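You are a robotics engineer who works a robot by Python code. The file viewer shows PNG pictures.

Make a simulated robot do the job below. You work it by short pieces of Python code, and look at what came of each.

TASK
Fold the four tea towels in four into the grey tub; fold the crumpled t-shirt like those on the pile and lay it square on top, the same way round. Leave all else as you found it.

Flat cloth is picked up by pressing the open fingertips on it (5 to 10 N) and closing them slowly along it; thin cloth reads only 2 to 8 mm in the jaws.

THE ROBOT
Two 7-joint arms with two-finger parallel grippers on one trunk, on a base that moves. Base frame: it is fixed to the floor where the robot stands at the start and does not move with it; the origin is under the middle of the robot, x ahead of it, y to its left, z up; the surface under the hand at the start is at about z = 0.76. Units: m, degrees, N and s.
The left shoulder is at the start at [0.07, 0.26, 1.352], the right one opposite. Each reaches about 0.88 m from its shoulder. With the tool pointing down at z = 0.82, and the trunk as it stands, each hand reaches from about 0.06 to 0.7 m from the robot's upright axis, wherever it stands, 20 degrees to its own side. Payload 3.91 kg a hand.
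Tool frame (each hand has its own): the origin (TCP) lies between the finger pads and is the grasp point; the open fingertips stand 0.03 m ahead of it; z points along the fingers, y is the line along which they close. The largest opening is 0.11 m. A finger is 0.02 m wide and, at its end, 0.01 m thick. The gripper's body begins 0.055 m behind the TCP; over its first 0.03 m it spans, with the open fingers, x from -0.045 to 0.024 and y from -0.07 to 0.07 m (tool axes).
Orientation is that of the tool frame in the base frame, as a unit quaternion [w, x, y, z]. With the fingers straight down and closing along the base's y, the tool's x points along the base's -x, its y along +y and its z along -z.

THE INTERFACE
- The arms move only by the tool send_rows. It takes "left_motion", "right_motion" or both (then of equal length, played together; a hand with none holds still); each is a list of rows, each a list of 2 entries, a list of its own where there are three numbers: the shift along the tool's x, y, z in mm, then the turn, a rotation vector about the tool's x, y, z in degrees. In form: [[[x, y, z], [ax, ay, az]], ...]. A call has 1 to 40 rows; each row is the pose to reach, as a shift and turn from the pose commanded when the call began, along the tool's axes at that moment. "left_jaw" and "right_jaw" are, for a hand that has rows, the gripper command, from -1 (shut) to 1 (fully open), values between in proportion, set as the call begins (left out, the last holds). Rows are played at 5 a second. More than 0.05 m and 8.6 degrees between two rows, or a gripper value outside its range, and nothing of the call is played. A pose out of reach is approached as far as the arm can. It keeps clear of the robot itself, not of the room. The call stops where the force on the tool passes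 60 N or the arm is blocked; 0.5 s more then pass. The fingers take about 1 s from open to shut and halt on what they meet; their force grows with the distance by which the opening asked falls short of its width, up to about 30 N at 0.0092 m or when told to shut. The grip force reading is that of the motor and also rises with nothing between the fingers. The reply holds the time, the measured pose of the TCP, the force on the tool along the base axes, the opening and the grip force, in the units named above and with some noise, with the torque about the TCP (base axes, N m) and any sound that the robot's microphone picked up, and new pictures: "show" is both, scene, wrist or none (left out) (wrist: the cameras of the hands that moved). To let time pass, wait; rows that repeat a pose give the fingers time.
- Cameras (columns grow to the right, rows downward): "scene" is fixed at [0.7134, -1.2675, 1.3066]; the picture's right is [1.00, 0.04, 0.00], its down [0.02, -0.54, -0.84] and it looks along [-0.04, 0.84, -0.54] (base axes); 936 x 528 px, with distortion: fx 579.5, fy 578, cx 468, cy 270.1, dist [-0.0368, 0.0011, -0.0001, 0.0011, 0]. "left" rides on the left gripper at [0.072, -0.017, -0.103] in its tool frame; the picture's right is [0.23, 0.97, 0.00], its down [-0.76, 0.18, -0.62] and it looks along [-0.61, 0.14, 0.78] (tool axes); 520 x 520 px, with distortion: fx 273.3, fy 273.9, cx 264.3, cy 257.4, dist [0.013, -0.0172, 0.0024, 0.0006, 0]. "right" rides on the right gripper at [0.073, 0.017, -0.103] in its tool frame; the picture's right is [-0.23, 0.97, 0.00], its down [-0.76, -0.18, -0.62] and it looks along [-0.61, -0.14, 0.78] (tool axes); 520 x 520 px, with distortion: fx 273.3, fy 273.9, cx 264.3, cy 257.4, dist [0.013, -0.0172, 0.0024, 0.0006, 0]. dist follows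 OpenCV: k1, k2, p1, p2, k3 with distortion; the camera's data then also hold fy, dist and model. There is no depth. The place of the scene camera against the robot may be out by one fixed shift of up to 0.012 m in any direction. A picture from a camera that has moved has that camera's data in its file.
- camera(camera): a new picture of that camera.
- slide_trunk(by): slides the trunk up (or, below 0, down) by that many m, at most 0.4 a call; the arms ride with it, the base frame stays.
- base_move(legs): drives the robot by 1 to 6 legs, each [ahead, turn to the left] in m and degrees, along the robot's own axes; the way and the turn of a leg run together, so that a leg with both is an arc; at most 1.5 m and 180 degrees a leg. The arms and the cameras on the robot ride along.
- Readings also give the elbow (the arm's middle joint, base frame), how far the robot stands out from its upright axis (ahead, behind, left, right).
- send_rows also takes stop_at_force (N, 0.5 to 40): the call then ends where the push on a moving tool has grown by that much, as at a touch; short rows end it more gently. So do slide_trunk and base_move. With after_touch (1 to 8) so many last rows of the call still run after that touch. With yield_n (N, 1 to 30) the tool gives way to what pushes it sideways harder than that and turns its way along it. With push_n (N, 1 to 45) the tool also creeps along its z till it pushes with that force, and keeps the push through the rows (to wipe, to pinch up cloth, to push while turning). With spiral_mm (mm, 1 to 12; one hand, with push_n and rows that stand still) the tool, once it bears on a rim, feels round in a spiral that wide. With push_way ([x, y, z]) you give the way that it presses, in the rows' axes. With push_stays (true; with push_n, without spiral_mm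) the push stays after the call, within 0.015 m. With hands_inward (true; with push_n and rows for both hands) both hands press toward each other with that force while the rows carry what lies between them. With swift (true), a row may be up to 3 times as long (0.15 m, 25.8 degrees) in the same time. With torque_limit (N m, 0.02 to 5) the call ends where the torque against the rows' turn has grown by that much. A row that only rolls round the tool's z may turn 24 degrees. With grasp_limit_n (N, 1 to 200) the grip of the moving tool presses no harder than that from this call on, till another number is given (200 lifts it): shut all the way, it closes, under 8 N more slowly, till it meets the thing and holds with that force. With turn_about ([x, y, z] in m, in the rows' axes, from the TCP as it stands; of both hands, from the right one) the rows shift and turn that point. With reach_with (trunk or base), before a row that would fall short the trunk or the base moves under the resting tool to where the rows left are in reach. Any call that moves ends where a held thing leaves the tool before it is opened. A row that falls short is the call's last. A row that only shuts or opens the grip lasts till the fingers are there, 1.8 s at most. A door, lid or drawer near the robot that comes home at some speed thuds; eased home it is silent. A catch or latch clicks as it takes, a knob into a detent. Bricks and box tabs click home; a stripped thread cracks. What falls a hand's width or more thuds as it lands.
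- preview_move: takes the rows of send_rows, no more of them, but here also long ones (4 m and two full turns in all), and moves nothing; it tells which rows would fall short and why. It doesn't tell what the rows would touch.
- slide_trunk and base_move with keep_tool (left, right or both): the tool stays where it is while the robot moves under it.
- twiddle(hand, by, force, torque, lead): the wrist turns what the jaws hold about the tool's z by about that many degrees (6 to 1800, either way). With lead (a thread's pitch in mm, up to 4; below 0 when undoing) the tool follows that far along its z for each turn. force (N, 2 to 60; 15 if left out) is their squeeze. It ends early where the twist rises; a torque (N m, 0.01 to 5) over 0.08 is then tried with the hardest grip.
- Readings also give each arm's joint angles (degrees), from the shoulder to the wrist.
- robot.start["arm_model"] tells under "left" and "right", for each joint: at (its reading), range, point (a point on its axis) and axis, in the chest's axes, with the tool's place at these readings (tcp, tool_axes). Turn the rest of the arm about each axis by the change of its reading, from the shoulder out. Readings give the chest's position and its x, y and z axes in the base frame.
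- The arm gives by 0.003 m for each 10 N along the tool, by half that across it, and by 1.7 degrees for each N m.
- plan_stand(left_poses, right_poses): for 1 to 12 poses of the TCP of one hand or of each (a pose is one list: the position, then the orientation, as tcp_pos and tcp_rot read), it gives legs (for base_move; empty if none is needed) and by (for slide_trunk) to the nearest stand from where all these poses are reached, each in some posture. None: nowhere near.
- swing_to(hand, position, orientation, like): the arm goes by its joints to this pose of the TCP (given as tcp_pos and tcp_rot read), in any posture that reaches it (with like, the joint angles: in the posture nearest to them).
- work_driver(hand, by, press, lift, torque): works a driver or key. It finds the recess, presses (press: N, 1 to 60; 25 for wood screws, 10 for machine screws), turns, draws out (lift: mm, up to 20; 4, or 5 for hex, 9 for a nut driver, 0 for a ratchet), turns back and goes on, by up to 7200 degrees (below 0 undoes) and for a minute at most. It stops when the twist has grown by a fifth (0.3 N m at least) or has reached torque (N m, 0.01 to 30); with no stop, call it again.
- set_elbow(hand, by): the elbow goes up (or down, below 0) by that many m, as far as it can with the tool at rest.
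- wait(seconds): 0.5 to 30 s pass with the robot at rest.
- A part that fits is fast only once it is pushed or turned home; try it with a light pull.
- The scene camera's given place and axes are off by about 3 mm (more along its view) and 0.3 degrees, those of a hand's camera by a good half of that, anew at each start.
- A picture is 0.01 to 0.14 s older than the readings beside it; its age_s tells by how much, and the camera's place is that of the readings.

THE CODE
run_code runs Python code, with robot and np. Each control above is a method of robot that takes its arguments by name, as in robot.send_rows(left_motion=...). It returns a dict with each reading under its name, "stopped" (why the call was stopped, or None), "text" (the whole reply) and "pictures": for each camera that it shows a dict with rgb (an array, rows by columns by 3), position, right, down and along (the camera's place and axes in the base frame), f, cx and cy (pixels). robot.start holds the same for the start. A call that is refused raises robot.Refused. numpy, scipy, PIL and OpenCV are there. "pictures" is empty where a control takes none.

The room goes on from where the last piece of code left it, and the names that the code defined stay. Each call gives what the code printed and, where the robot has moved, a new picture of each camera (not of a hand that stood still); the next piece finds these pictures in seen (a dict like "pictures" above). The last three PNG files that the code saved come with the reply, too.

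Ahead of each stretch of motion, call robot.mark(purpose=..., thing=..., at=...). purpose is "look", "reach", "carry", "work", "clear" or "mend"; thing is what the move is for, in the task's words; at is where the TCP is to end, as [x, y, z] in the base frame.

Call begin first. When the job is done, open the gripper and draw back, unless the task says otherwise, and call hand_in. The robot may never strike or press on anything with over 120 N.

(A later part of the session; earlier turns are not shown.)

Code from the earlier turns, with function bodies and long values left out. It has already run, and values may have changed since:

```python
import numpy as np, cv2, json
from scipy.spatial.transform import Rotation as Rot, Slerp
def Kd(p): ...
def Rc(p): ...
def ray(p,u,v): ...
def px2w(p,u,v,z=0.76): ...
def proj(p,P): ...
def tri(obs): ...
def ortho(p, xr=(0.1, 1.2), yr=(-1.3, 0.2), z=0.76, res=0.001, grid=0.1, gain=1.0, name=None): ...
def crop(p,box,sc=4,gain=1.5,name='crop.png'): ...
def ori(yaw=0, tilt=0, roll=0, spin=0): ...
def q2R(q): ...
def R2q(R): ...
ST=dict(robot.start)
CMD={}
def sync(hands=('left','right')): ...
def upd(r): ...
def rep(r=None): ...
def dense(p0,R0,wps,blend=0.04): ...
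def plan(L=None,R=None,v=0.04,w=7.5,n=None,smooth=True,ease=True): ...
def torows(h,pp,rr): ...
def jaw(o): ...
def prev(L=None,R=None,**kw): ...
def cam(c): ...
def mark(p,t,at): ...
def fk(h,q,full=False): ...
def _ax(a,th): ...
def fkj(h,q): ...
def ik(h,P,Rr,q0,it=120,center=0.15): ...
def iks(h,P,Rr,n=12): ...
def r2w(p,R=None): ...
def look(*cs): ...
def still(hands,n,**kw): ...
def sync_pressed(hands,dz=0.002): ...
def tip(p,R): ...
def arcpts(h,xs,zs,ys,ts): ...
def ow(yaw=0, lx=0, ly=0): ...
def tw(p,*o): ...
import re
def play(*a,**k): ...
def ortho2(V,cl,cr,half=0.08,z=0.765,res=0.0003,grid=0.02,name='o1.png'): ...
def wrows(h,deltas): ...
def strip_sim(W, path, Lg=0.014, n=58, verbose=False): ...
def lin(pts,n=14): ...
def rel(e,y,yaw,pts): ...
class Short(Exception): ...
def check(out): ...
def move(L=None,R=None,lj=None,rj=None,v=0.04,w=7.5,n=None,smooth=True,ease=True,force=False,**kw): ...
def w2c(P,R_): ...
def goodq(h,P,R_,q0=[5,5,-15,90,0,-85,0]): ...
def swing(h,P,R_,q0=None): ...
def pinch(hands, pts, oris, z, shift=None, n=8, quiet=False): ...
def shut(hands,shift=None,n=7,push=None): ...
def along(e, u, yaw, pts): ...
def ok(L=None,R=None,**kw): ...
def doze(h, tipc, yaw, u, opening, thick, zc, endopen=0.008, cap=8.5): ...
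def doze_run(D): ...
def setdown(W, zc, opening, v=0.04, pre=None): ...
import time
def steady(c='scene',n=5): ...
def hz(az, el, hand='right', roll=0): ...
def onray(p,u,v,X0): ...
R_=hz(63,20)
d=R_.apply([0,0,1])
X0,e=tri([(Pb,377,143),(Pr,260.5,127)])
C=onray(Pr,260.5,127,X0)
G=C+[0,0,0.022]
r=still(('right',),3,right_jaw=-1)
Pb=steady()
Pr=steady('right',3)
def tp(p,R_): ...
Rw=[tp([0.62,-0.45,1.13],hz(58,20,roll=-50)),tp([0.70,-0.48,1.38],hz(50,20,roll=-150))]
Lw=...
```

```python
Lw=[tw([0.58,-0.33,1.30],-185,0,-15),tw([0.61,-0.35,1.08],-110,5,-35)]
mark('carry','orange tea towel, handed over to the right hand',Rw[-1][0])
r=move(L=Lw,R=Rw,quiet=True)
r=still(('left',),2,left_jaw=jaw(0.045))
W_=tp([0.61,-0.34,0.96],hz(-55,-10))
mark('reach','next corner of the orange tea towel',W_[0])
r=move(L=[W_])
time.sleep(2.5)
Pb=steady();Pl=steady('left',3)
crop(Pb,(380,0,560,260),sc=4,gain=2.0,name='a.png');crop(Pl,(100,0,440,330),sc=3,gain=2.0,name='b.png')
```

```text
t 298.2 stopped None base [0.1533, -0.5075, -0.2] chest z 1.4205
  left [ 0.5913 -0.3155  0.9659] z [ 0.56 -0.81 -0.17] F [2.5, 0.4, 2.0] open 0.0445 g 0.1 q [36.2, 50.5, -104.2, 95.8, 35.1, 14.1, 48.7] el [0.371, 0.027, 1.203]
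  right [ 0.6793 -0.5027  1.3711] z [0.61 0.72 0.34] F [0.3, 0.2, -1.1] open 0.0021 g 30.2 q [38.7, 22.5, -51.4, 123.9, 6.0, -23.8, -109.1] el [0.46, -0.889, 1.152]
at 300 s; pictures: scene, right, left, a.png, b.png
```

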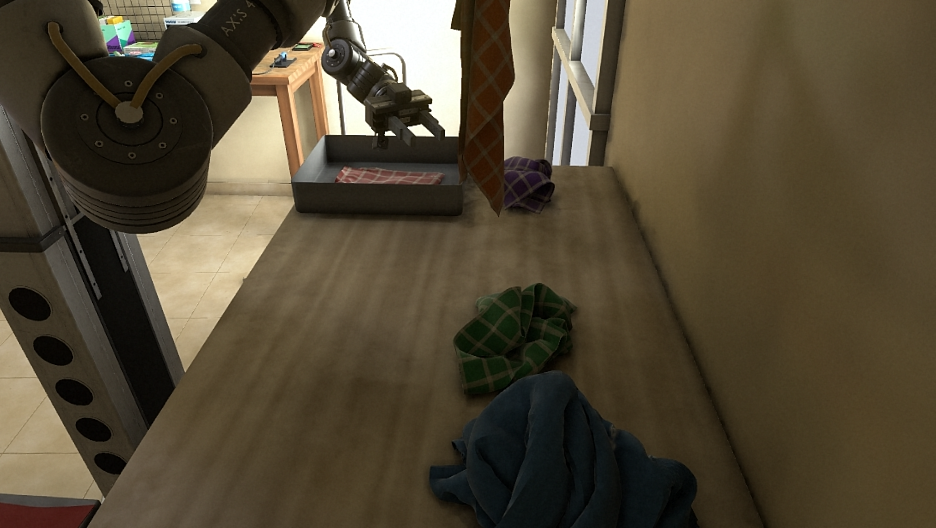

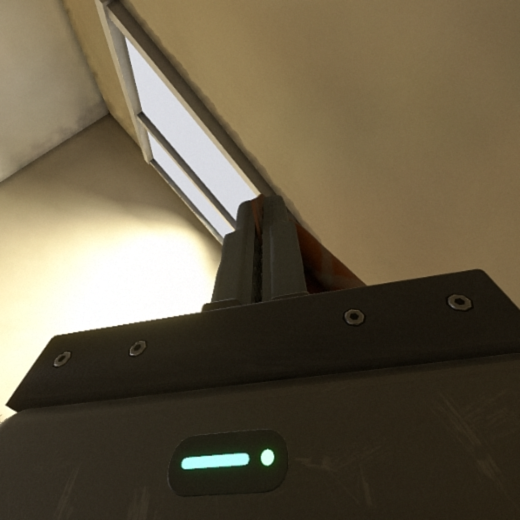

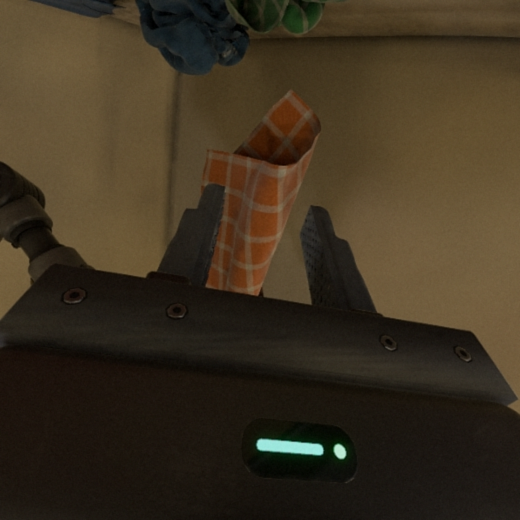

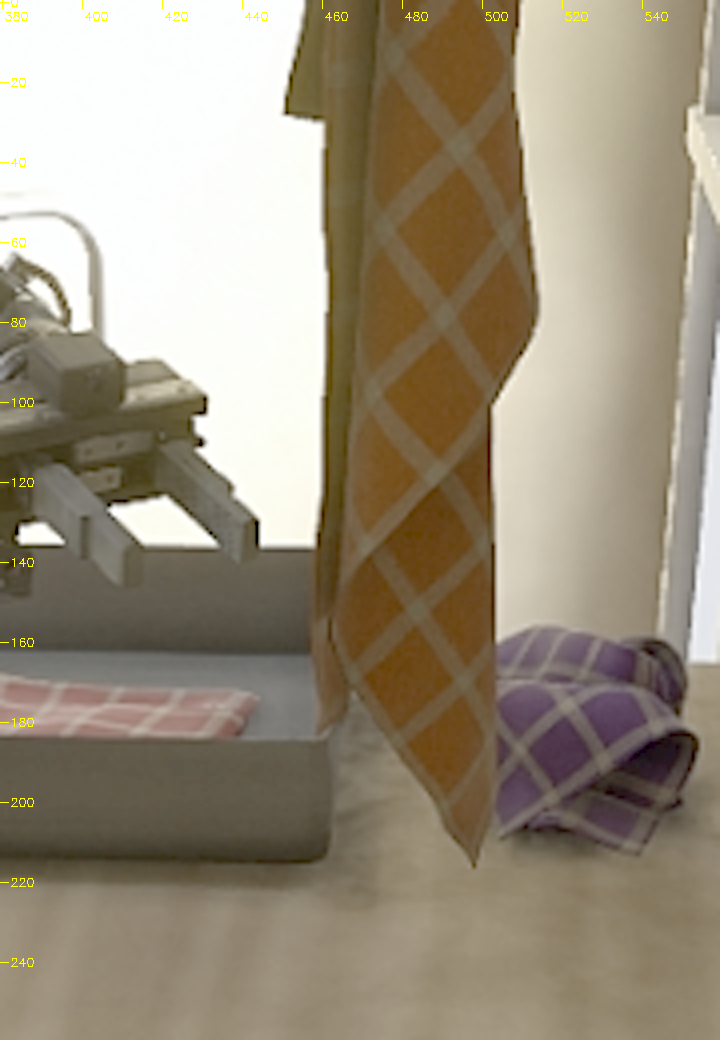

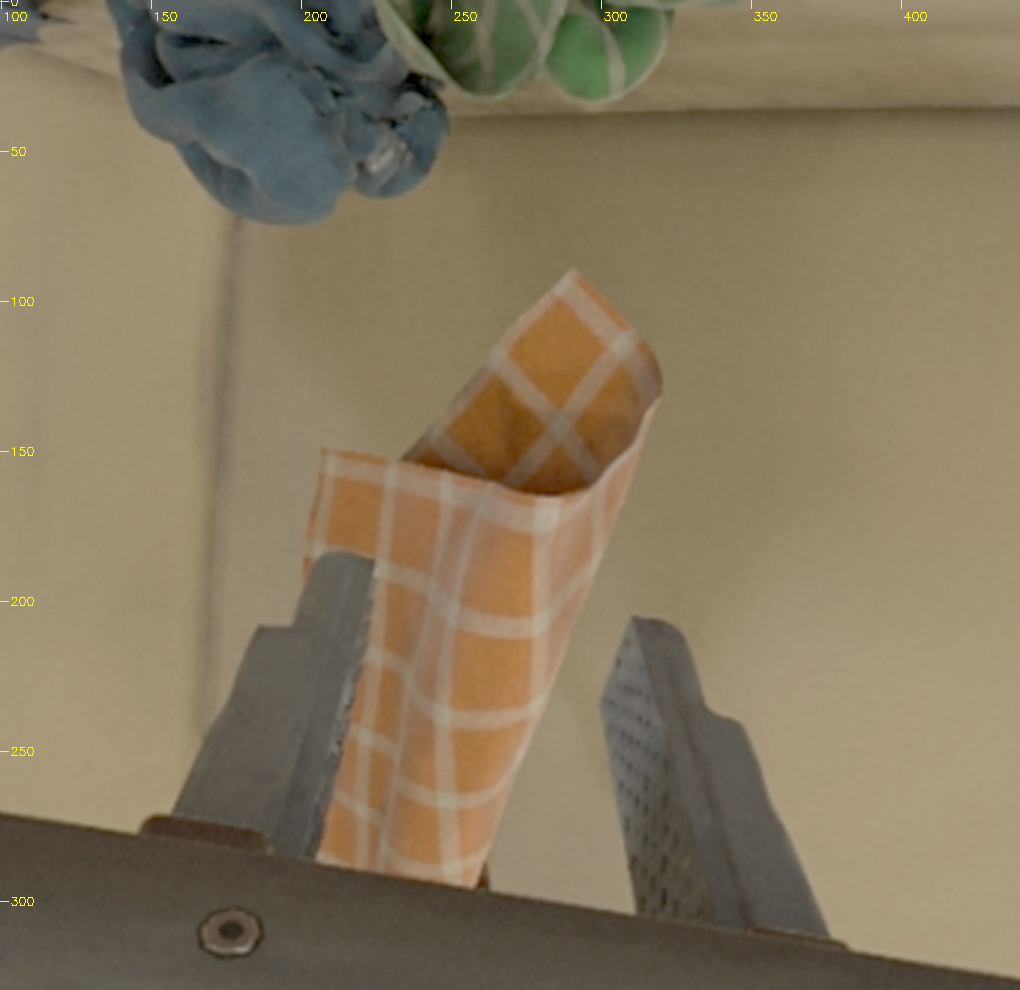

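```python
XB,e=tri([(Pb,459,184),(Pl,207,149)]);print('B',XB,e)
XA,e=tri([(Pb,498,217),(Pl,291,89)]);print('A',XA,e)
Ct=CMD['right'][0]+CMD['right'][1].apply([0,0,0.03]);print(Ct,np.linalg.norm(XB-Ct),np.linalg.norm(XA-Ct))
for u,v in ((229,153),(248,156),(262,160),(281,165)):
    rr=ray(Pl,u,v);o=np.array(Pl['position'])
    for dz in (-0.003,):
        pass
    # point on the ray that keeps one square's distance from the last
    print(u,v,[ (round(t,3),(o+rr*t).round(3).tolist(),proj(Pb,o+rr*t).round(0).tolist()) for t in (np.linalg.norm(XB-o)-0.05,np.linalg.norm(XB-o)-0.025,np.linalg.norm(XB-o))])
def hazi(R_):
    y=R_.apply([0,1,0]);return np.degrees(np.arctan2(y[1],y[0])),np.degrees(np.arcsin(y[2]))
print(hazi(CMD['right'][1]),CMD['right'][1].as_matrix().round(2))
for p in ([0.66,-0.45,0.95],[0.62,-0.40,0.95],[0.66,-0.38,0.95],[0.70,-0.42,0.95]):
  for az in (-15,0,15,30):
    for el in (0,-20):
        R_=hz(az,el);q,e,m,elb=ik('left',*w2c(tip(p,R_),R_),[10,5,-30,110,0,-30,0]);o,t=ok(L=[tp(np.array(p)-0.09*R_.apply([0,0,1]),R_),tp(p,R_)])
        print(p,az,el,q.round(0),round(e,3),round(m),o,t[30:110] if not o else '')
```

```text
B [ 0.6669991  -0.52368217  0.96487049] [0.0026, 0.0026]
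A [ 0.72402545 -0.4737365   0.88876039] [0.0017, 0.0017]
[ 0.7  -0.48  1.38] 0.41872389764117174 0.49186665252845724
229 153 [(np.float64(0.285), [0.661, -0.471, 0.955], [[456.0, 177.0]]), (np.float64(0.31), [0.674, -0.492, 0.958], [[464.0, 181.0]]), (np.float64(0.335), [0.687, -0.513, 0.962], [[473.0, 184.0]])]
248 156 [(np.float64(0.285), [0.676, -0.46, 0.953], [[467.0, 175.0]]), (np.float64(0.31), [0.691, -0.481, 0.957], [[476.0, 179.0]]), (np.float64(0.335), [0.705, -0.501, 0.961], [[486.0, 182.0]])]
262 160 [(np.float64(0.285), [0.687, -0.452, 0.954], [[474.0, 173.0]]), (np.float64(0.31), [0.703, -0.471, 0.958], [[484.0, 176.0]]), (np.float64(0.335), [0.718, -0.49, 0.961], [[495.0, 179.0]])]
281 165 [(np.float64(0.285), [0.702, -0.439, 0.954], [[484.0, 169.0]]), (np.float64(0.31), [0.719, -0.457, 0.958], [[495.0, 172.0]]), (np.float64(0.335), [0.736, -0.476, 0.962], [[507.0, 175.0]])]
(np.float64(-28.829770566921233), np.float64(-28.0243206736047)) [[ 0.19  0.77  0.6 ]
 [-0.55 -0.43  0.72]
 [ 0.81 -0.47  0.34]]
[0.66, -0.45, 0.95] -15 0 [ -3.   9. -49.  85.  35.   8.  10.] 0.0 32 True 
[0.66, -0.45, 0.95] -15 -20 [  0.  12. -52. 100.  35. -25.   6.] 0.0 35 True 
[0.66, -0.45, 0.95] 0 0 [ -3.  -2. -49.  78.  50.  10.   7.] 0.0 21 True 
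[0.66, -0.45, 0.95] 0 -20 [ -1.   1. -52.  94.  53. -21.  -3.] 0.0 24 True 
[0.66, -0.45, 0.95] 15 0 [ -2. -15. -42.  66.  61.  18.   6.] 0.0 8 False w 11, 12, 13, 14 (row 11: the arm would meet the robot's body; short by 0.001 m 
[0.66, -0.45, 0.95] 15 -20 [ -2. -13. -47.  84.  64. -12.  -7.] 0.0 10 False w 12 (row 12: the arm would meet the robot's body; short by 0.03 m and 3.0 degre
[0.66, -0.45, 0.95] 30 0 [  6. -22. -31.  44.  76.  27.  16.] 0.096 1 False w 10, 11, 12, 13, 14, 15, 16 (row 10: the arm would meet the robot's body; short
[0.66, -0.45, 0.95] 30 -20 [  4. -22. -44.  68.  78.  -6.  -0.] 0.013 1 False w 11, 12, 13, 14, 15, 16 (row 11: the arm would meet the robot's body; short by 
[0.62, -0.4, 0.95] -15 0 [-10.  14. -44.  93.  32.  11.  10.] 0.0 37 True 
[0.62, -0.4, 0.95] -15 -20 [ -8.  18. -46. 108.  32. -23.   6.] 0.0 36 True 
[0.62, -0.4, 0.95] 0 0 [-10.   5. -46.  88.  47.  11.   6.] 0.0 28 True 
[0.62, -0.4, 0.95] 0 -20 [ -9.   6. -48. 104.  50. -20.  -4.] 0.0 29 True 
[0.62, -0.4, 0.95] 15 0 [-10.  -8. -41.  80.  58.  17.   3.] 0.0 15 True 
[0.62, -0.4, 0.95] 15 -20 [-10.  -7. -44.  97.  61. -12. -10.] 0.0 16 True 
[0.62, -0.4, 0.95] 30 0 [ -6. -22. -32.  66.  67.  27.   6.] 0.001 1 False w 11, 12, 13, 14, 15, 16 (row 11: the arm would meet the robot's body; short by 
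[0.62, -0.4, 0.95] 30 -20 [ -7. -19. -39.  86.  70.  -2.  -9.] 0.0 4 False w 12, 13, 14, 15, 16 (row 12: the arm would meet the robot's body; short by 0.0 
[0.66, -0.38, 0.95] -15 0 [ -6.  15. -40.  90.  27.  10.  13.] 0.0 38 True 
[0.66, -0.38, 0.95] -15 -20 [ -5.  19. -42. 105.  25. -24.  11.] 0.0 39 True 
[0.66, -0.38, 0.95] 0 0 [ -6.   6. -44.  86.  45.   9.   9.] 0.0 29 True 
[0.66, -0.38, 0.95] 0 -20 [ -4.   9. -46. 101.  47. -24.   1.] 0.0 32 True 
[0.66, -0.38, 0.95] 15 0 [ -5.  -6. -40.  78.  56.  13.   5.] 0.0 17 True 
[0.66, -0.38, 0.95] 15 -20 [ -5.  -5. -42.  94.  59. -17.  -7.] 0.0 18 True 
[0.66, -0.38, 0.95] 30 0 [ -1. -20. -30.  64.  66.  23.   7.] 0.0 3 False w 12, 13, 14, 15, 16 (row 12: the arm would meet the robot's body; short by 0.0 
[0.66, -0.38, 0.95] 30 -20 [ -2. -17. -37.  83.  69.  -7.  -8.] 0.0 6 False w 12, 13, 14, 15, 16 (row 12: the arm would meet the robot's body; short by 0.0 
[0.7, -0.42, 0.95] -15 0 [  1.  10. -44.  83.  30.   8.  13.] 0.0 33 True 
[0.7, -0.42, 0.95] -15 -20 [  3.  14. -46.  98.  27. -26.  12.] 0.0 37 True 
[0.7, -0.42, 0.95] 0 0 [  1.   1. -47.  77.  48.   8.  11.] 0.0 24 True 
[0.7, -0.42, 0.95] 0 -20 [  4.   5. -50.  92.  50. -25.   3.] 0.0 28 True 
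[0.7, -0.42, 0.95] 15 0 [  3. -12. -41.  65.  59.  14.   9.] 0.0 11 True 
[0.7, -0.42, 0.95] 15 -20 [  4.  -9. -46.  83.  62. -18.  -3.] 0.0 14 True 
[0.7, -0.42, 0.95] 30 0 [ 10. -22. -28.  44.  72.  25.  16.] 0.061 1 False w 11, 12, 13, 14, 15, 16 (row 11: the arm would meet the robot's body; short by 
[0.7, -0.42, 0.95] 30 -20 [  7. -21. -39.  68.  73.  -8.  -1.] 0.0 2 False w 11, 12, 13, 14, 15, 16 (row 11: the arm would meet the robot's body; short by
at 300 s; pictures: scene
```

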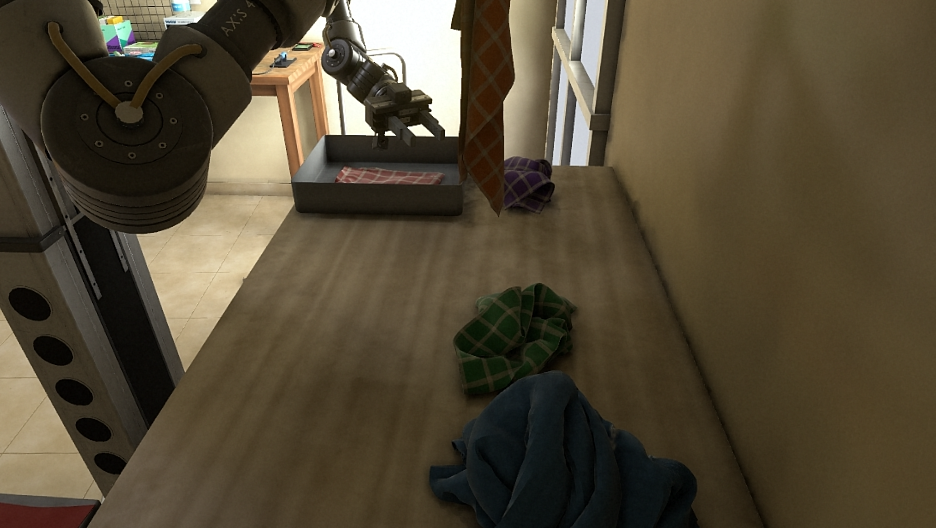

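```python
R0=CMD['right'][1]
for p in ([0.74,-0.50,1.38],[0.78,-0.48,1.38],[0.82,-0.48,1.38],[0.80,-0.54,1.38]):
  for dz in (-35,-45,-55):
    R_=Rot.from_euler('z',dz,degrees=True)*R0
    q,e,m,_=ik('right',*w2c(tip(p,R_),R_),ST['right_joint angles']);o,t=ok(R=[tp(p,R_)])
    B2=np.array(p)+Rot.from_euler('z',dz,degrees=True).apply(XB-Ct)
    res=[]
    for az in (-15,-5,5):
        RL=hz(az,0);res.append(ok(L=[tp(B2-0.07*RL.apply([0,0,1]),RL),tp(B2+0.03*RL.apply([0,0,1]),RL)])[0])
    print(p,dz,q.round(0),round(e,3),round(m),o,B2.round(3),res)
```

```text
[0.74, -0.5, 1.38] -35 [  39.    3.  -66.  118.   61.  -33. -163.] 0.0 9 True [ 0.688 -0.517  0.965] [True, True, False]
[0.74, -0.5, 1.38] -45 [  40.   -4.  -70.  114.   76.  -28. -171.] 0.014 1 True [ 0.686 -0.508  0.965] [True, True, False]
[0.74, -0.5, 1.38] -55 [  40.  -11.  -70.  107.   83.  -22. -171.] 0.047 1 False [ 0.685 -0.498  0.965] [True, True, False]
[0.78, -0.48, 1.38] -35 [  47.    4.  -71.  108.   62.  -34. -151.] 0.0 21 True [ 0.728 -0.497  0.965] [True, True, False]
[0.78, -0.48, 1.38] -45 [  43.   -5.  -67.  103.   69.  -28. -166.] 0.0 6 True [ 0.726 -0.488  0.965] [True, True, False]
[0.78, -0.48, 1.38] -55 [  44.  -12.  -68.   96.   81.  -23. -171.] 0.006 1 True [ 0.725 -0.478  0.965] [True, True, True]
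[0.82, -0.48, 1.38] -35 [  54.    6.  -75.  100.   60.  -35. -138.] 0.0 24 True [ 0.768 -0.497  0.965] [True, True, False]
[0.82, -0.48, 1.38] -45 [  49.   -3.  -70.   95.   69.  -31. -154.] 0.0 15 True [ 0.766 -0.488  0.965] [True, True, True]
[0.82, -0.48, 1.38] -55 [  46.  -12.  -65.   88.   75.  -24. -164.] 0.0 8 True [ 0.765 -0.478  0.965] [True, True, True]
[0.8, -0.54, 1.38] -35 [  48.   14.  -69.  111.   57.  -35. -142.] 0.0 27 True [ 0.748 -0.557  0.965] [True, False, False]
[0.8, -0.54, 1.38] -45 [  43.    4.  -64.  108.   65.  -32. -160.] 0.0 12 True [ 0.746 -0.548  0.965] [True, False, False]
[0.8, -0.54, 1.38] -55 [  41.   -5.  -61.  102.   73.  -25. -171.] 0.001 1 True [ 0.745 -0.538  0.965] [True, True, False]
at 300 s; pictures: scene
```

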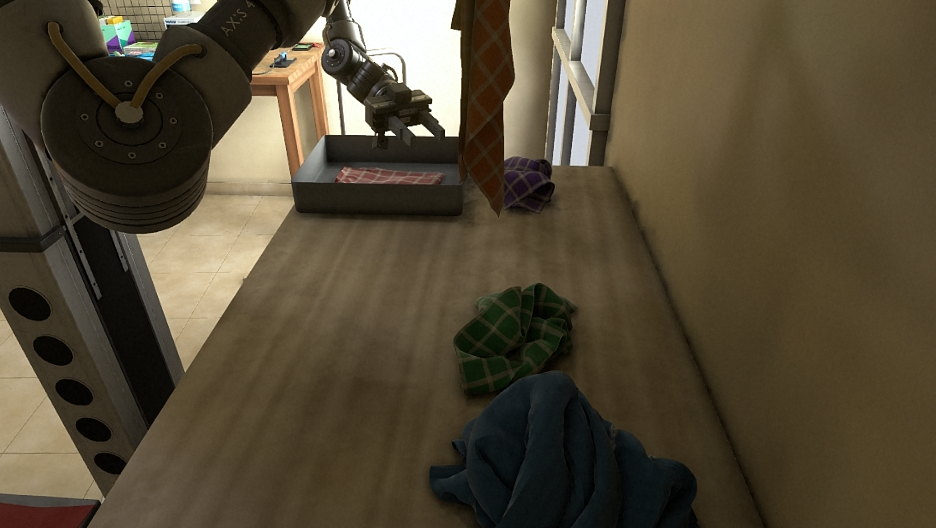

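```python
p=np.array([0.81,-0.47,1.38]);dz=-48
RR=Rot.from_euler('z',dz,degrees=True)*R0;B2=p+Rot.from_euler('z',dz,degrees=True).apply(XB-Ct);print(B2)
RL=hz(-2,0);dL=RL.apply([0,0,1])
Lw=[tp(B2+[0,0.005,0.02]-0.075*dL,RL)]
mark('reach','next corner of the orange tea towel',Lw[0][0])
r=move(L=Lw,R=[tp(p,RR)],lj=0.04,w=6)
time.sleep(2.5)
Pb=steady();Pl=steady('left',3)
crop(Pb,(420,0,620,260),sc=4,gain=2.0,name='a.png');crop(Pl,(120,40,420,330),sc=3,gain=2.0,name='b.png')
print(proj(Pl,B2),proj(Pb,B2))
```

```text
[ 0.75545591 -0.47470462  0.96487049]
t 302.6 stopped None base [0.1533, -0.5075, -0.2] chest z 1.4202
  left [ 0.649  -0.4665  0.9857] z [ 1.   -0.04  0.  ] F [1.5, -0.7, 1.2] open 0.0405 g 0.1 q [12.6, 4.9, -76.3, 79.3, 71.2, -8.9, 15.7] el [0.311, -0.244, 1.051]
  right [ 0.7792 -0.4723  1.371 ] z [0.94 0.03 0.35] F [0.3, 0.3, -0.8] open 0.0021 g 30.7 q [38.2, -12.1, -55.6, 96.5, 59.4, -21.1, -167.3] el [0.46, -0.662, 1.145]
[[266.03331758 133.9746983 ]] [[520.23841566 172.80426429]]
at 306 s; pictures: scene, right, left, a.png, b.png
```

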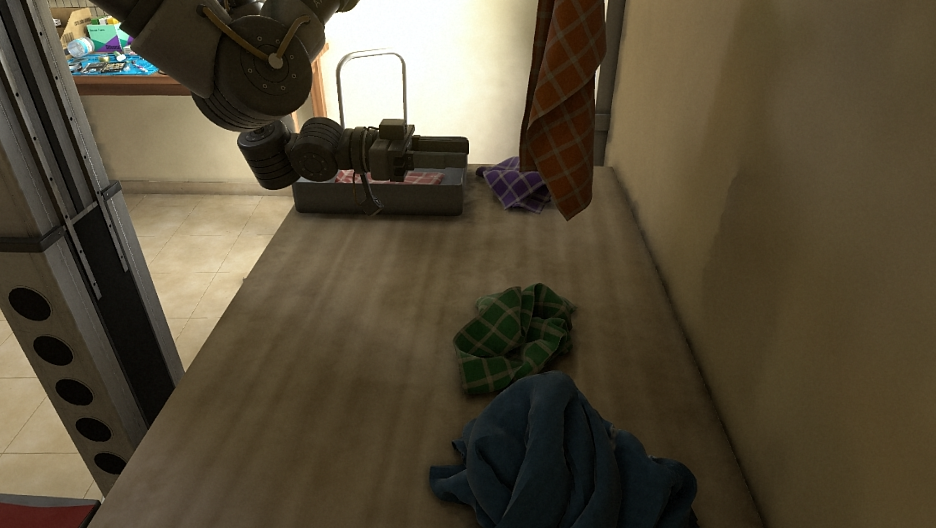

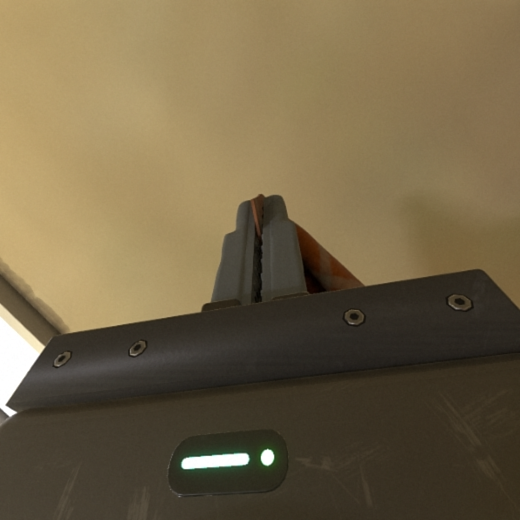

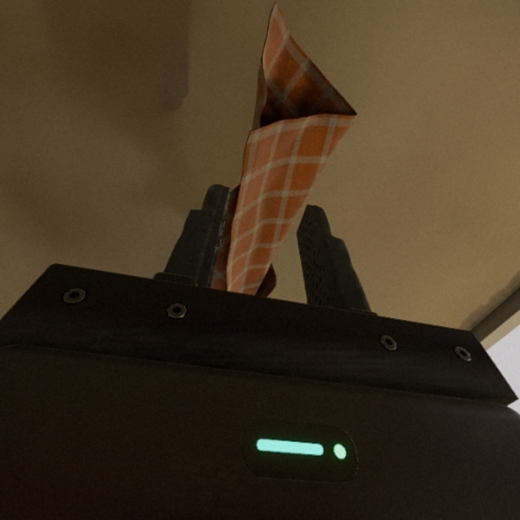

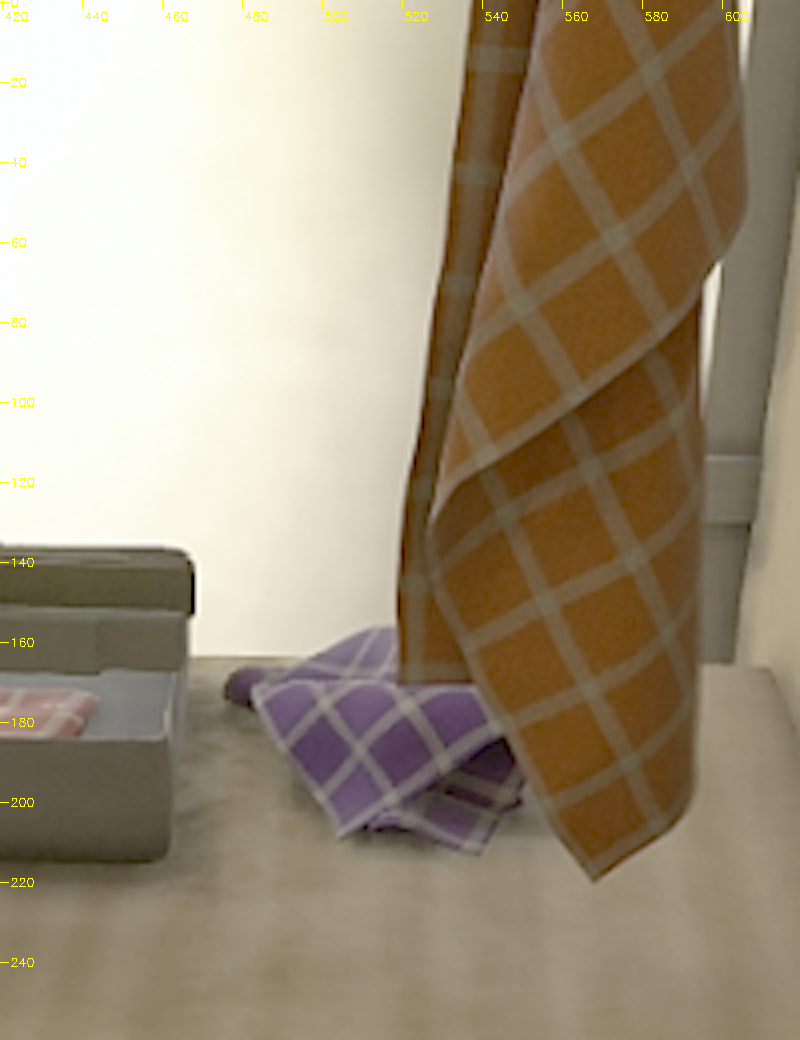

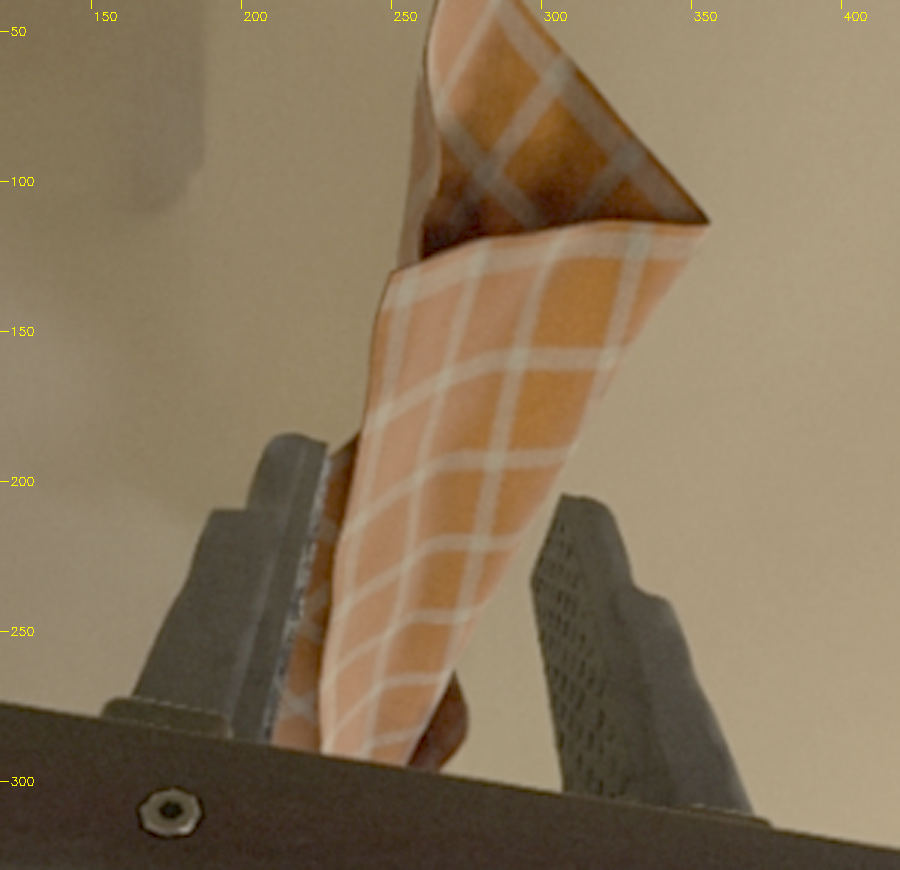

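```python
X0,e=tri([(Pb,519,170.5),(Pl,249,130)]);XB=onray(Pl,249,130,X0);print('B',X0,e,XB)
print('A',tri([(Pb,568,220),(Pl,276,3)]))
print('1sq',tri([(Pb,523,145),(Pl,245,178)]))
for uv in ((527,135),(536,162),(545,183)):
    rr=ray(Pb,*uv);o=np.array(Pb['position'])
    print(uv,[((o+rr*t).round(3).tolist(),proj(Pl,o+rr*t).round(0).tolist()) for t in [(y-o[1])/rr[1] for y in (-0.48,-0.50,-0.52)]])
for uv in ((280,120),(306,115),(334,113)):
    rr=ray(Pl,*uv);o=np.array(Pl['position']);print(uv,[(o+rr*(z-o[2])/rr[2]).round(3) for z in (XB[2]-0.002,XB[2]+0.002)])
```

```text
B [ 0.75386118 -0.48563663  0.96865821] [0.0041, 0.0041] [ 0.75473251 -0.48726258  0.96494996]
A (array([ 0.83048211, -0.48615612,  0.89123449]), [0.0027, 0.0027])
1sq (array([ 0.75842104, -0.48219557,  1.00647749]), [0.004, 0.004])
(527, 135) [([0.762, -0.48, 1.025], [[245.0, 201.0]]), ([0.761, -0.5, 1.032], [[221.0, 204.0]]), ([0.759, -0.52, 1.039], [[197.0, 207.0]])]
(536, 162) [([0.777, -0.48, 0.984], [[255.0, 150.0]]), ([0.775, -0.5, 0.992], [[230.0, 154.0]]), ([0.774, -0.52, 1.001], [[205.0, 159.0]])]
(545, 183) [([0.792, -0.48, 0.952], [[265.0, 103.0]]), ([0.79, -0.5, 0.961], [[238.0, 109.0]]), ([0.788, -0.52, 0.97], [[212.0, 116.0]])]
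(280, 120) [array([ 0.803, -0.464,  0.963]), array([ 0.824, -0.463,  0.967])]
(306, 115) [array([ 0.859, -0.436,  0.963]), array([ 0.883, -0.433,  0.967])]
(334, 113) [array([ 0.921, -0.395,  0.963]), array([ 0.951, -0.388,  0.967])]
at 306 s; pictures: none, as the robot has not moved
```

```python
G=np.array([0.7755,-0.479,0.977])
mark('reach','next corner of the orange tea towel',tip(G,RL))
r=move(L=[tp(G-0.04*dL,RL),tp(G,RL)],lj=0.034,v=0.02,quiet=True)
r=still(('left',),3,left_jaw=-1);rep(r)
Pb=steady();Pl=steady('left',3)
crop(Pb,(460,60,620,240),sc=5,gain=2.0,name='a.png');crop(Pl,(160,80,400,320),sc=4,gain=2.0,name='b.png')
```

```text
t 308.8 stopped None base [0.1533, -0.5075, -0.2] chest z 1.4203
  left [ 0.744  -0.4783  0.9784] z [ 1.   -0.04  0.  ] F [1.6, -0.7, 1.3] open 0.0021 g 29.8 q [20.7, -1.5, -68.6, 60.8, 60.2, -7.4, 26.0] el [0.365, -0.285, 1.071]
  right [ 0.7789 -0.4722  1.3711] z [0.94 0.03 0.35] F [0.3, 0.2, -0.8] open 0.0021 g 30.2 q [38.2, -12.0, -55.6, 96.5, 59.3, -21.2, -167.3] el [0.46, -0.663, 1.144]
at 309 s; pictures: scene, left, a.png, b.png
```

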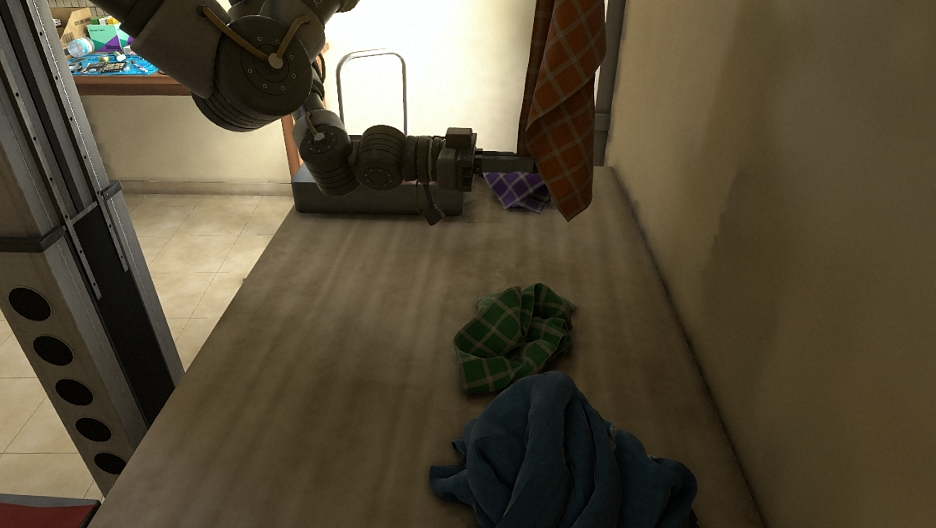

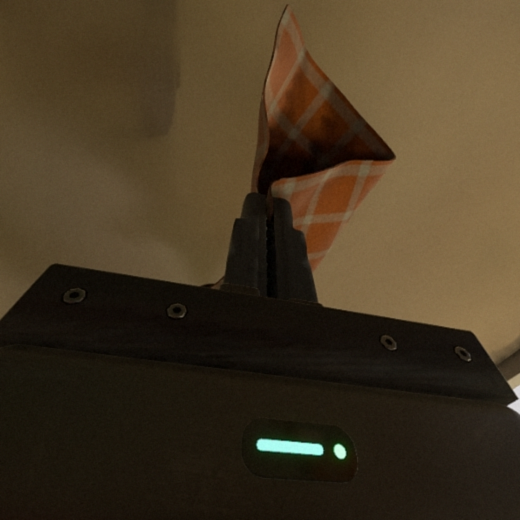

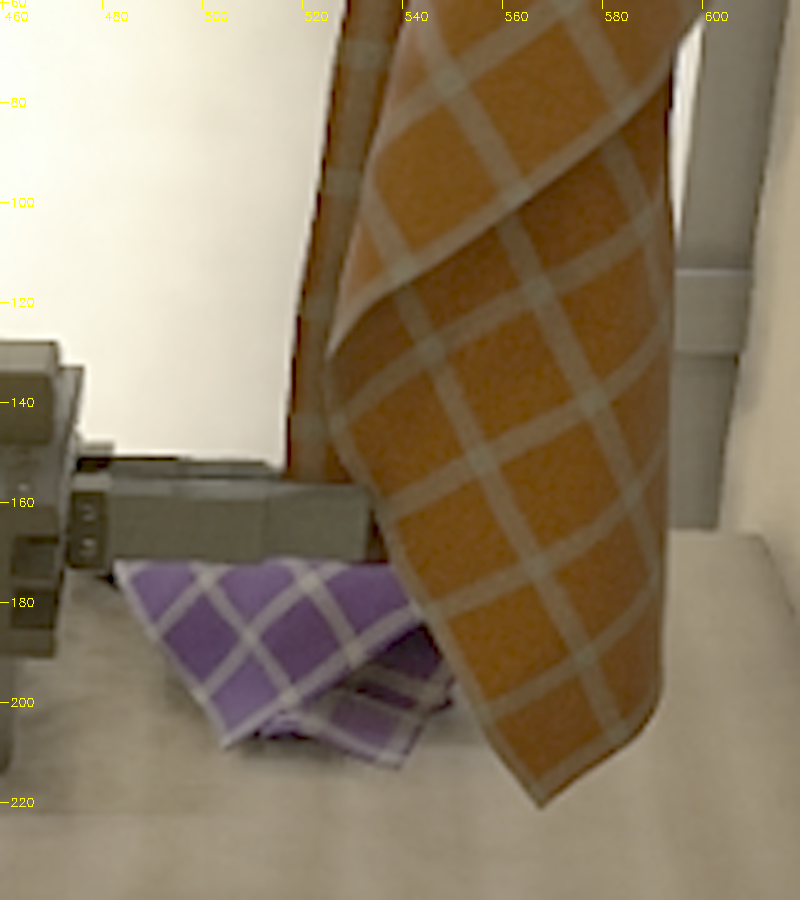

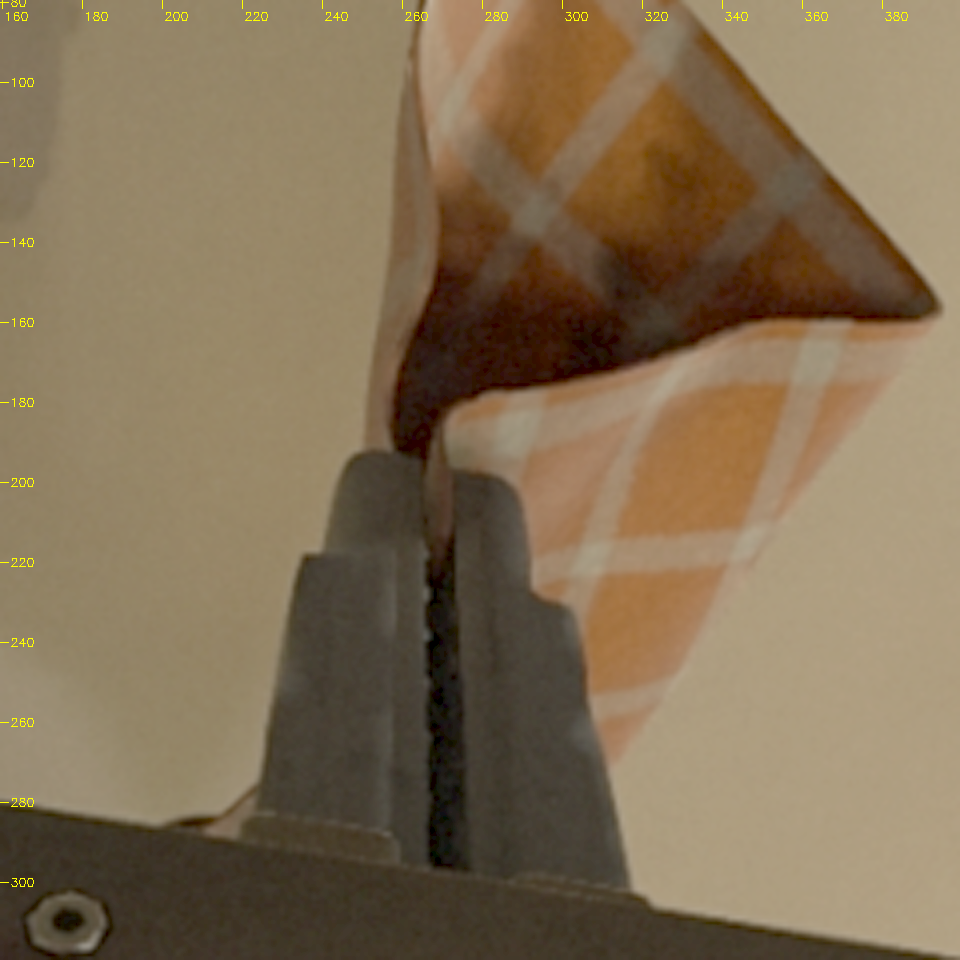

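```python
def tipof(h): return CMD[h][0]+CMD[h][1].apply([0,0,0.03])
def slerp2(Ra,Rb,t): return Slerp([0,1],Rot.concatenate([Ra,Rb]))(t)
def spread(endc,D,lean,n=5,midup=0.0,lyin=0):
    a,b=tipof('left'),tipof('right');c0=(a+b)/2;v0=(a-b);D0=np.linalg.norm(v0);v0/=D0;v1=np.array([0,1.,0])
    ax=np.cross(v0,v1);ang=np.arctan2(np.linalg.norm(ax),v0@v1);ax/=np.linalg.norm(ax)
    Lw=[];Rw=[]
    for k in range(1,n+1):
        t=k/n;c=c0+(np.array(endc)-c0)*t+[0,0,midup*np.sin(np.pi*t)];v=Rot.from_rotvec(ax*ang*t).apply(v0);dd=D0+(D-D0)*t-0.02*np.sin(np.pi*t)
        Lw.append(tp(c+v*dd/2,slerp2(CMD['left'][1],ow(-90,lean,-lyin),t)));Rw.append(tp(c-v*dd/2,slerp2(CMD['right'][1],ow(90,lean,lyin),t)))
    return Lw,Rw
for ec,ln in (([0.60,-0.5075,1.10],40),([0.64,-0.5075,1.11],45),([0.56,-0.5075,1.09],30)):
    Lw,Rw=spread(ec,0.395,ln,midup=0.06);print(ec,ok(L=Lw,R=Rw))
```

```text
[0.6, -0.5075, 1.1] (False, 'right hand would fall short: row 3, 4, 5, 6, 7, 8, 9, 10, 11, 12, 13, 14, 15, 16 (row 3: joint 5, 7 at its end (1 is at the shoulder); short by 0.019 m and 4.0 degrees; another posture of the arm reaches the last pose; with reach_with the robot looks for a place from which the rows are in reach)')
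[0.64, -0.5075, 1.11] (False, 'left hand would fall short: row 11, 12, 13, 14, 15 (row 11: joint 5 at its end (1 is at the shoulder); short by 0.006 m and 3.0 degrees; another posture of the arm reaches the last pose; with reach_with the robot looks for a place from which the rows are in reach)\nright hand would fall short: row 3, 4, 5, 6, 7, 8, 9, 10, 11, 12, 13, 14, 15 (row 3: joint 5, 7 at its end (1 is at the shoulder); short by 0.016 m and 4.0 degrees; another posture of the arm reaches the last pose; with reach_with the robot looks for a place from which the rows are in reach)')
[0.56, -0.5075, 1.09] (False, 'left hand would fall short: row 14, 15, 16 (row 14: joint 4 at its end (1 is at the shoulder); short by 0.01 m and 5.0 degrees; the last pose is in reach with the trunk moved by -0.3 m; with reach_with the robot looks for a place from which the rows are in reach)\nright hand would fall short: row 3, 4, 5, 6, 7, 8, 9, 10, 11, 12, 13, 14, 15, 16 (row 3: joint 5, 7 at its end (1 is at the shoulder); short by 0.029 m and 7.0 degrees; the last pose is in reach with the trunk moved by -0.3 m; with reach_with the robot looks for a place from which the rows are in reach)')
at 309 s; pictures: scene
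```

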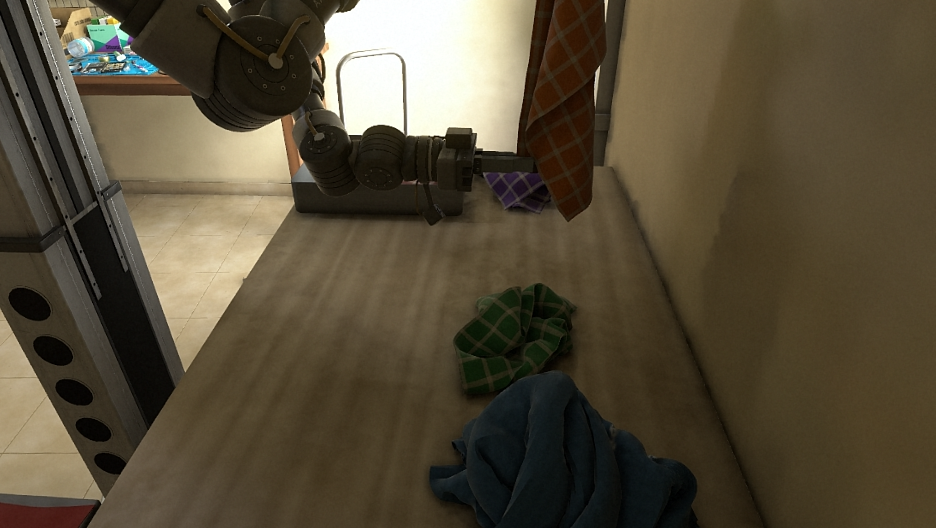

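```python
yc=-0.5075
def pair(x,z,ln,D=0.395,sh=0,ly=0): return tw([x+sh,yc+D/2,z],-90,ln,-ly),tw([x+sh,yc-D/2,z],90,ln,ly)
def pairs(pts,D=0.395,sh=0,ly=0):
    W=[pair(x,z,l,D,sh,ly) for x,z,l in pts];return [w[0] for w in W],[w[1] for w in W]
for ec,ln in (([0.76,yc,1.12],65),([0.72,yc,1.11],55),([0.74,yc,1.11],80)):
    Lw,Rw=spread(ec,0.395,ln,midup=0.06);print(ec,ok(L=Lw,R=Rw))
    for sh in (0.2,0.25,0.3):
        L2,R2=pairs([(0.36,1.06,25),(0.265,1.04,5),(0.26,0.93,0),(0.40,0.93,0),(0.50,0.90,15),(0.45,0.86,28),(0.355,0.78,48)],sh=sh)
        o,t=ok(L=Lw+L2,R=Rw+R2);print('    ',sh,t[:260])
```

```text
[0.76, -0.5075, 1.12] (False, 'right hand would fall short: row 7 (row 7: joint 5, 7 at its end (1 is at the shoulder); short by 0.009 m and 2.0 degrees; another posture of the arm reaches the last pose; with reach_with the robot looks for a place from which the rows are in reach)')
     0.2 left hand would fall short: row 20, 21, 22, 23, 24, 25, 26, 27, 28, 29, 30, 33 (row 20: the arm would meet the robot's body; short by 0.01 m and 2.0 degrees; another posture of the arm reaches the last pose; with reach_with the robot looks for a place from whi
     0.25 left hand would fall short: row 20, 21, 22, 23, 24, 25, 26, 27 (row 20: joint 6 at its end (1 is at the shoulder); short by 0.009 m and 2.0 degrees; another posture of the arm reaches the last pose; with reach_with the robot looks for a place from which the ro
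     0.3 left hand would fall short: row 21, 22, 23, 24, 25, 26 (row 21: joint 6 at its end (1 is at the shoulder); short by 0.037 m and 7.0 degrees; another posture of the arm reaches the last pose; with reach_with the robot looks for a place from which the rows are i
[0.72, -0.5075, 1.11] (False, 'right hand would fall short: row 4, 5, 6, 7, 8, 9, 10, 11, 12, 13, 14, 15 (row 4: joint 5, 7 at its end (1 is at the shoulder); short by 0.012 m and 3.0 degrees; another posture of the arm reaches the last pose; with reach_with the robot looks for a place from which the rows are in reach)')
     0.2 left hand would fall short: row 20, 21, 22, 23, 24, 25, 26, 27, 28, 29, 30, 31, 34 (row 20: the arm would meet the robot's body; short by 0.023 m and 4.0 degrees; another posture of the arm reaches the last pose; with reach_with the robot looks for a place fro
     0.25 left hand would fall short: row 20, 21, 22, 23, 24, 25, 26, 27 (row 20: joint 6 at its end (1 is at the shoulder); short by 0.008 m and 2.0 degrees; another posture of the arm reaches the last pose; with reach_with the robot looks for a place from which the ro
     0.3 left hand would fall short: row 20, 21, 22, 23, 24, 25, 26 (row 20: joint 6 at its end (1 is at the shoulder); short by 0.004 m and 1.0 degrees; another posture of the arm reaches the last pose; with reach_with the robot looks for a place from which the rows a
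[0.74, -0.5075, 1.11] (True, 'every row is in reach')
     0.2 left hand would fall short: row 18, 19, 20, 21, 22, 23, 24, 25, 26, 27, 28, 29, 30, 31, 32, 33, 34, 36 (row 18: the arm would meet the robot's body; short by 0.018 m and 5.0 degrees; another posture of the arm reaches the last pose; with reach_with the robot l
     0.25 left hand would fall short: row 18, 19, 20, 21, 22, 23, 24, 25, 26, 27, 28, 29, 30, 31, 32, 33, 34 (row 18: the arm would meet the robot's body; short by 0.012 m and 5.0 degrees; another posture of the arm reaches the last pose; with reach_with the robot looks
     0.3 left hand would fall short: row 18, 19, 20, 21, 22, 23, 24, 25, 26, 27, 28, 29, 30, 31, 32, 33, 35 (row 18: joint 5 at its end (1 is at the shoulder); short by 0.003 m and 3.0 degrees; another posture of the arm reaches the last pose; with reach_with the robot
at 309 s; pictures: scene
```

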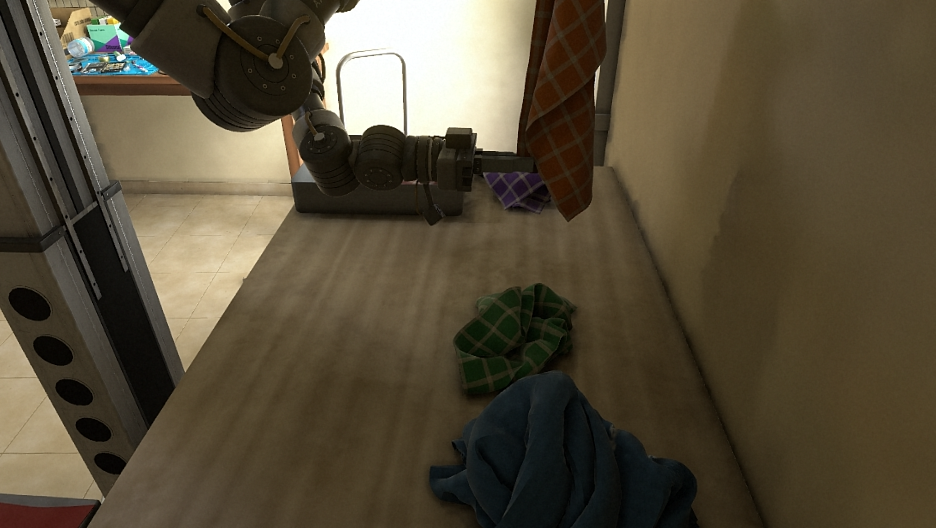

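```python
Lw,Rw=spread([0.74,yc,1.10],0.395,80,midup=0.06)
for sh in (0.24,0.28,0.32):
  for l1,l2 in ((45,25),(60,40),(75,55)):
    for ly in (0,15):
        L2,R2=pairs([(0.28,1.05,l1),(0.26,0.95,l2),(0.40,0.93,l2-5),(0.50,0.89,25),(0.45,0.86,30),(0.355,0.78,48)],sh=sh,ly=ly)
        o,t=ok(L=Lw+L2,R=Rw+R2);print(sh,l1,l2,ly,re.sub(r'; short[^\n]*','',t).replace('\n',' | ')[:230])
```

```text
0.24 45 25 0 left hand would fall short: row 20, 21, 22, 23, 24, 25, 26, 27, 28, 29, 30, 32 (row 20: the arm would meet the robot's body | right hand would fall short: row 20, 21, 22, 23, 24, 25, 26, 27, 28, 29, 30, 32 (row 20: the arm would m
0.24 45 25 15 left hand would fall short: row 20, 21, 22 (row 20: joint 4 at its end (1 is at the shoulder) | right hand would fall short: row 20, 21, 22 (row 20: joint 4 at its end (1 is at the shoulder)
0.24 60 40 0 every row is in reach
0.24 60 40 15 every row is in reach
0.24 75 55 0 every row is in reach
0.24 75 55 15 every row is in reach
0.28 45 25 0 left hand would fall short: row 18, 19, 20, 21, 22, 23, 24, 25, 26, 27 (row 18: the arm would meet the robot's body | right hand would fall short: row 18, 19, 20, 21, 22, 23, 24, 25, 26, 28 (row 18: the arm would meet the robot's 
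0.28 45 25 15 every row is in reach
0.28 60 40 0 every row is in reach
0.28 60 40 15 every row is in reach
0.28 75 55 0 every row is in reach
0.28 75 55 15 every row is in reach
0.32 45 25 0 left hand would fall short: row 18, 19, 20, 21, 22, 23, 24, 25, 26, 29 (row 18: the arm would meet the robot's body | right hand would fall short: row 18, 19, 20, 21, 22, 23, 24, 25, 26, 29 (row 18: the arm would meet the robot's 
0.32 45 25 15 every row is in reach
0.32 60 40 0 every row is in reach
0.32 60 40 15 every row is in reach
0.32 75 55 0 every row is in reach
0.32 75 55 15 every row is in reach
at 309 s; pictures: scene
```

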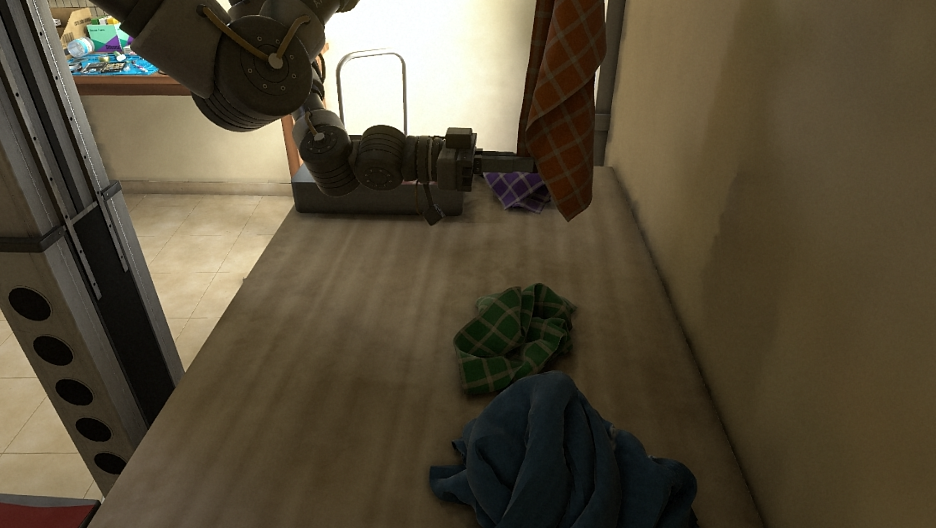

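```python
Lw,Rw=spread([0.73,yc,1.10],0.395,78,midup=0.06)
mark('work','orange tea towel, spread out',Lw[-1][0])
r=move(L=Lw,R=Rw,v=0.035,hold=1)
Pb=steady(n=2)
```

```text
t 312.8 stopped None base [0.1533, -0.5075, -0.2] chest z 1.4208
  left [ 0.6985 -0.3098  1.1073] z [ 0.98  0.   -0.21] F [1.3, -1.1, 1.0] open 0.0021 g 30.3 q [23.2, 29.4, -70.6, 117.2, 69.9, -43.9, -85.3] el [0.366, -0.086, 1.109]
  right [ 0.6986 -0.7059  1.1071] z [ 0.98  0.   -0.21] F [0.5, 0.6, -0.7] open 0.0021 g 30.2 q [9.9, 22.6, -48.3, 118.2, 51.2, -40.1, -88.9] el [0.303, -0.89, 1.071]
at 313 s; pictures: scene, right, left
```

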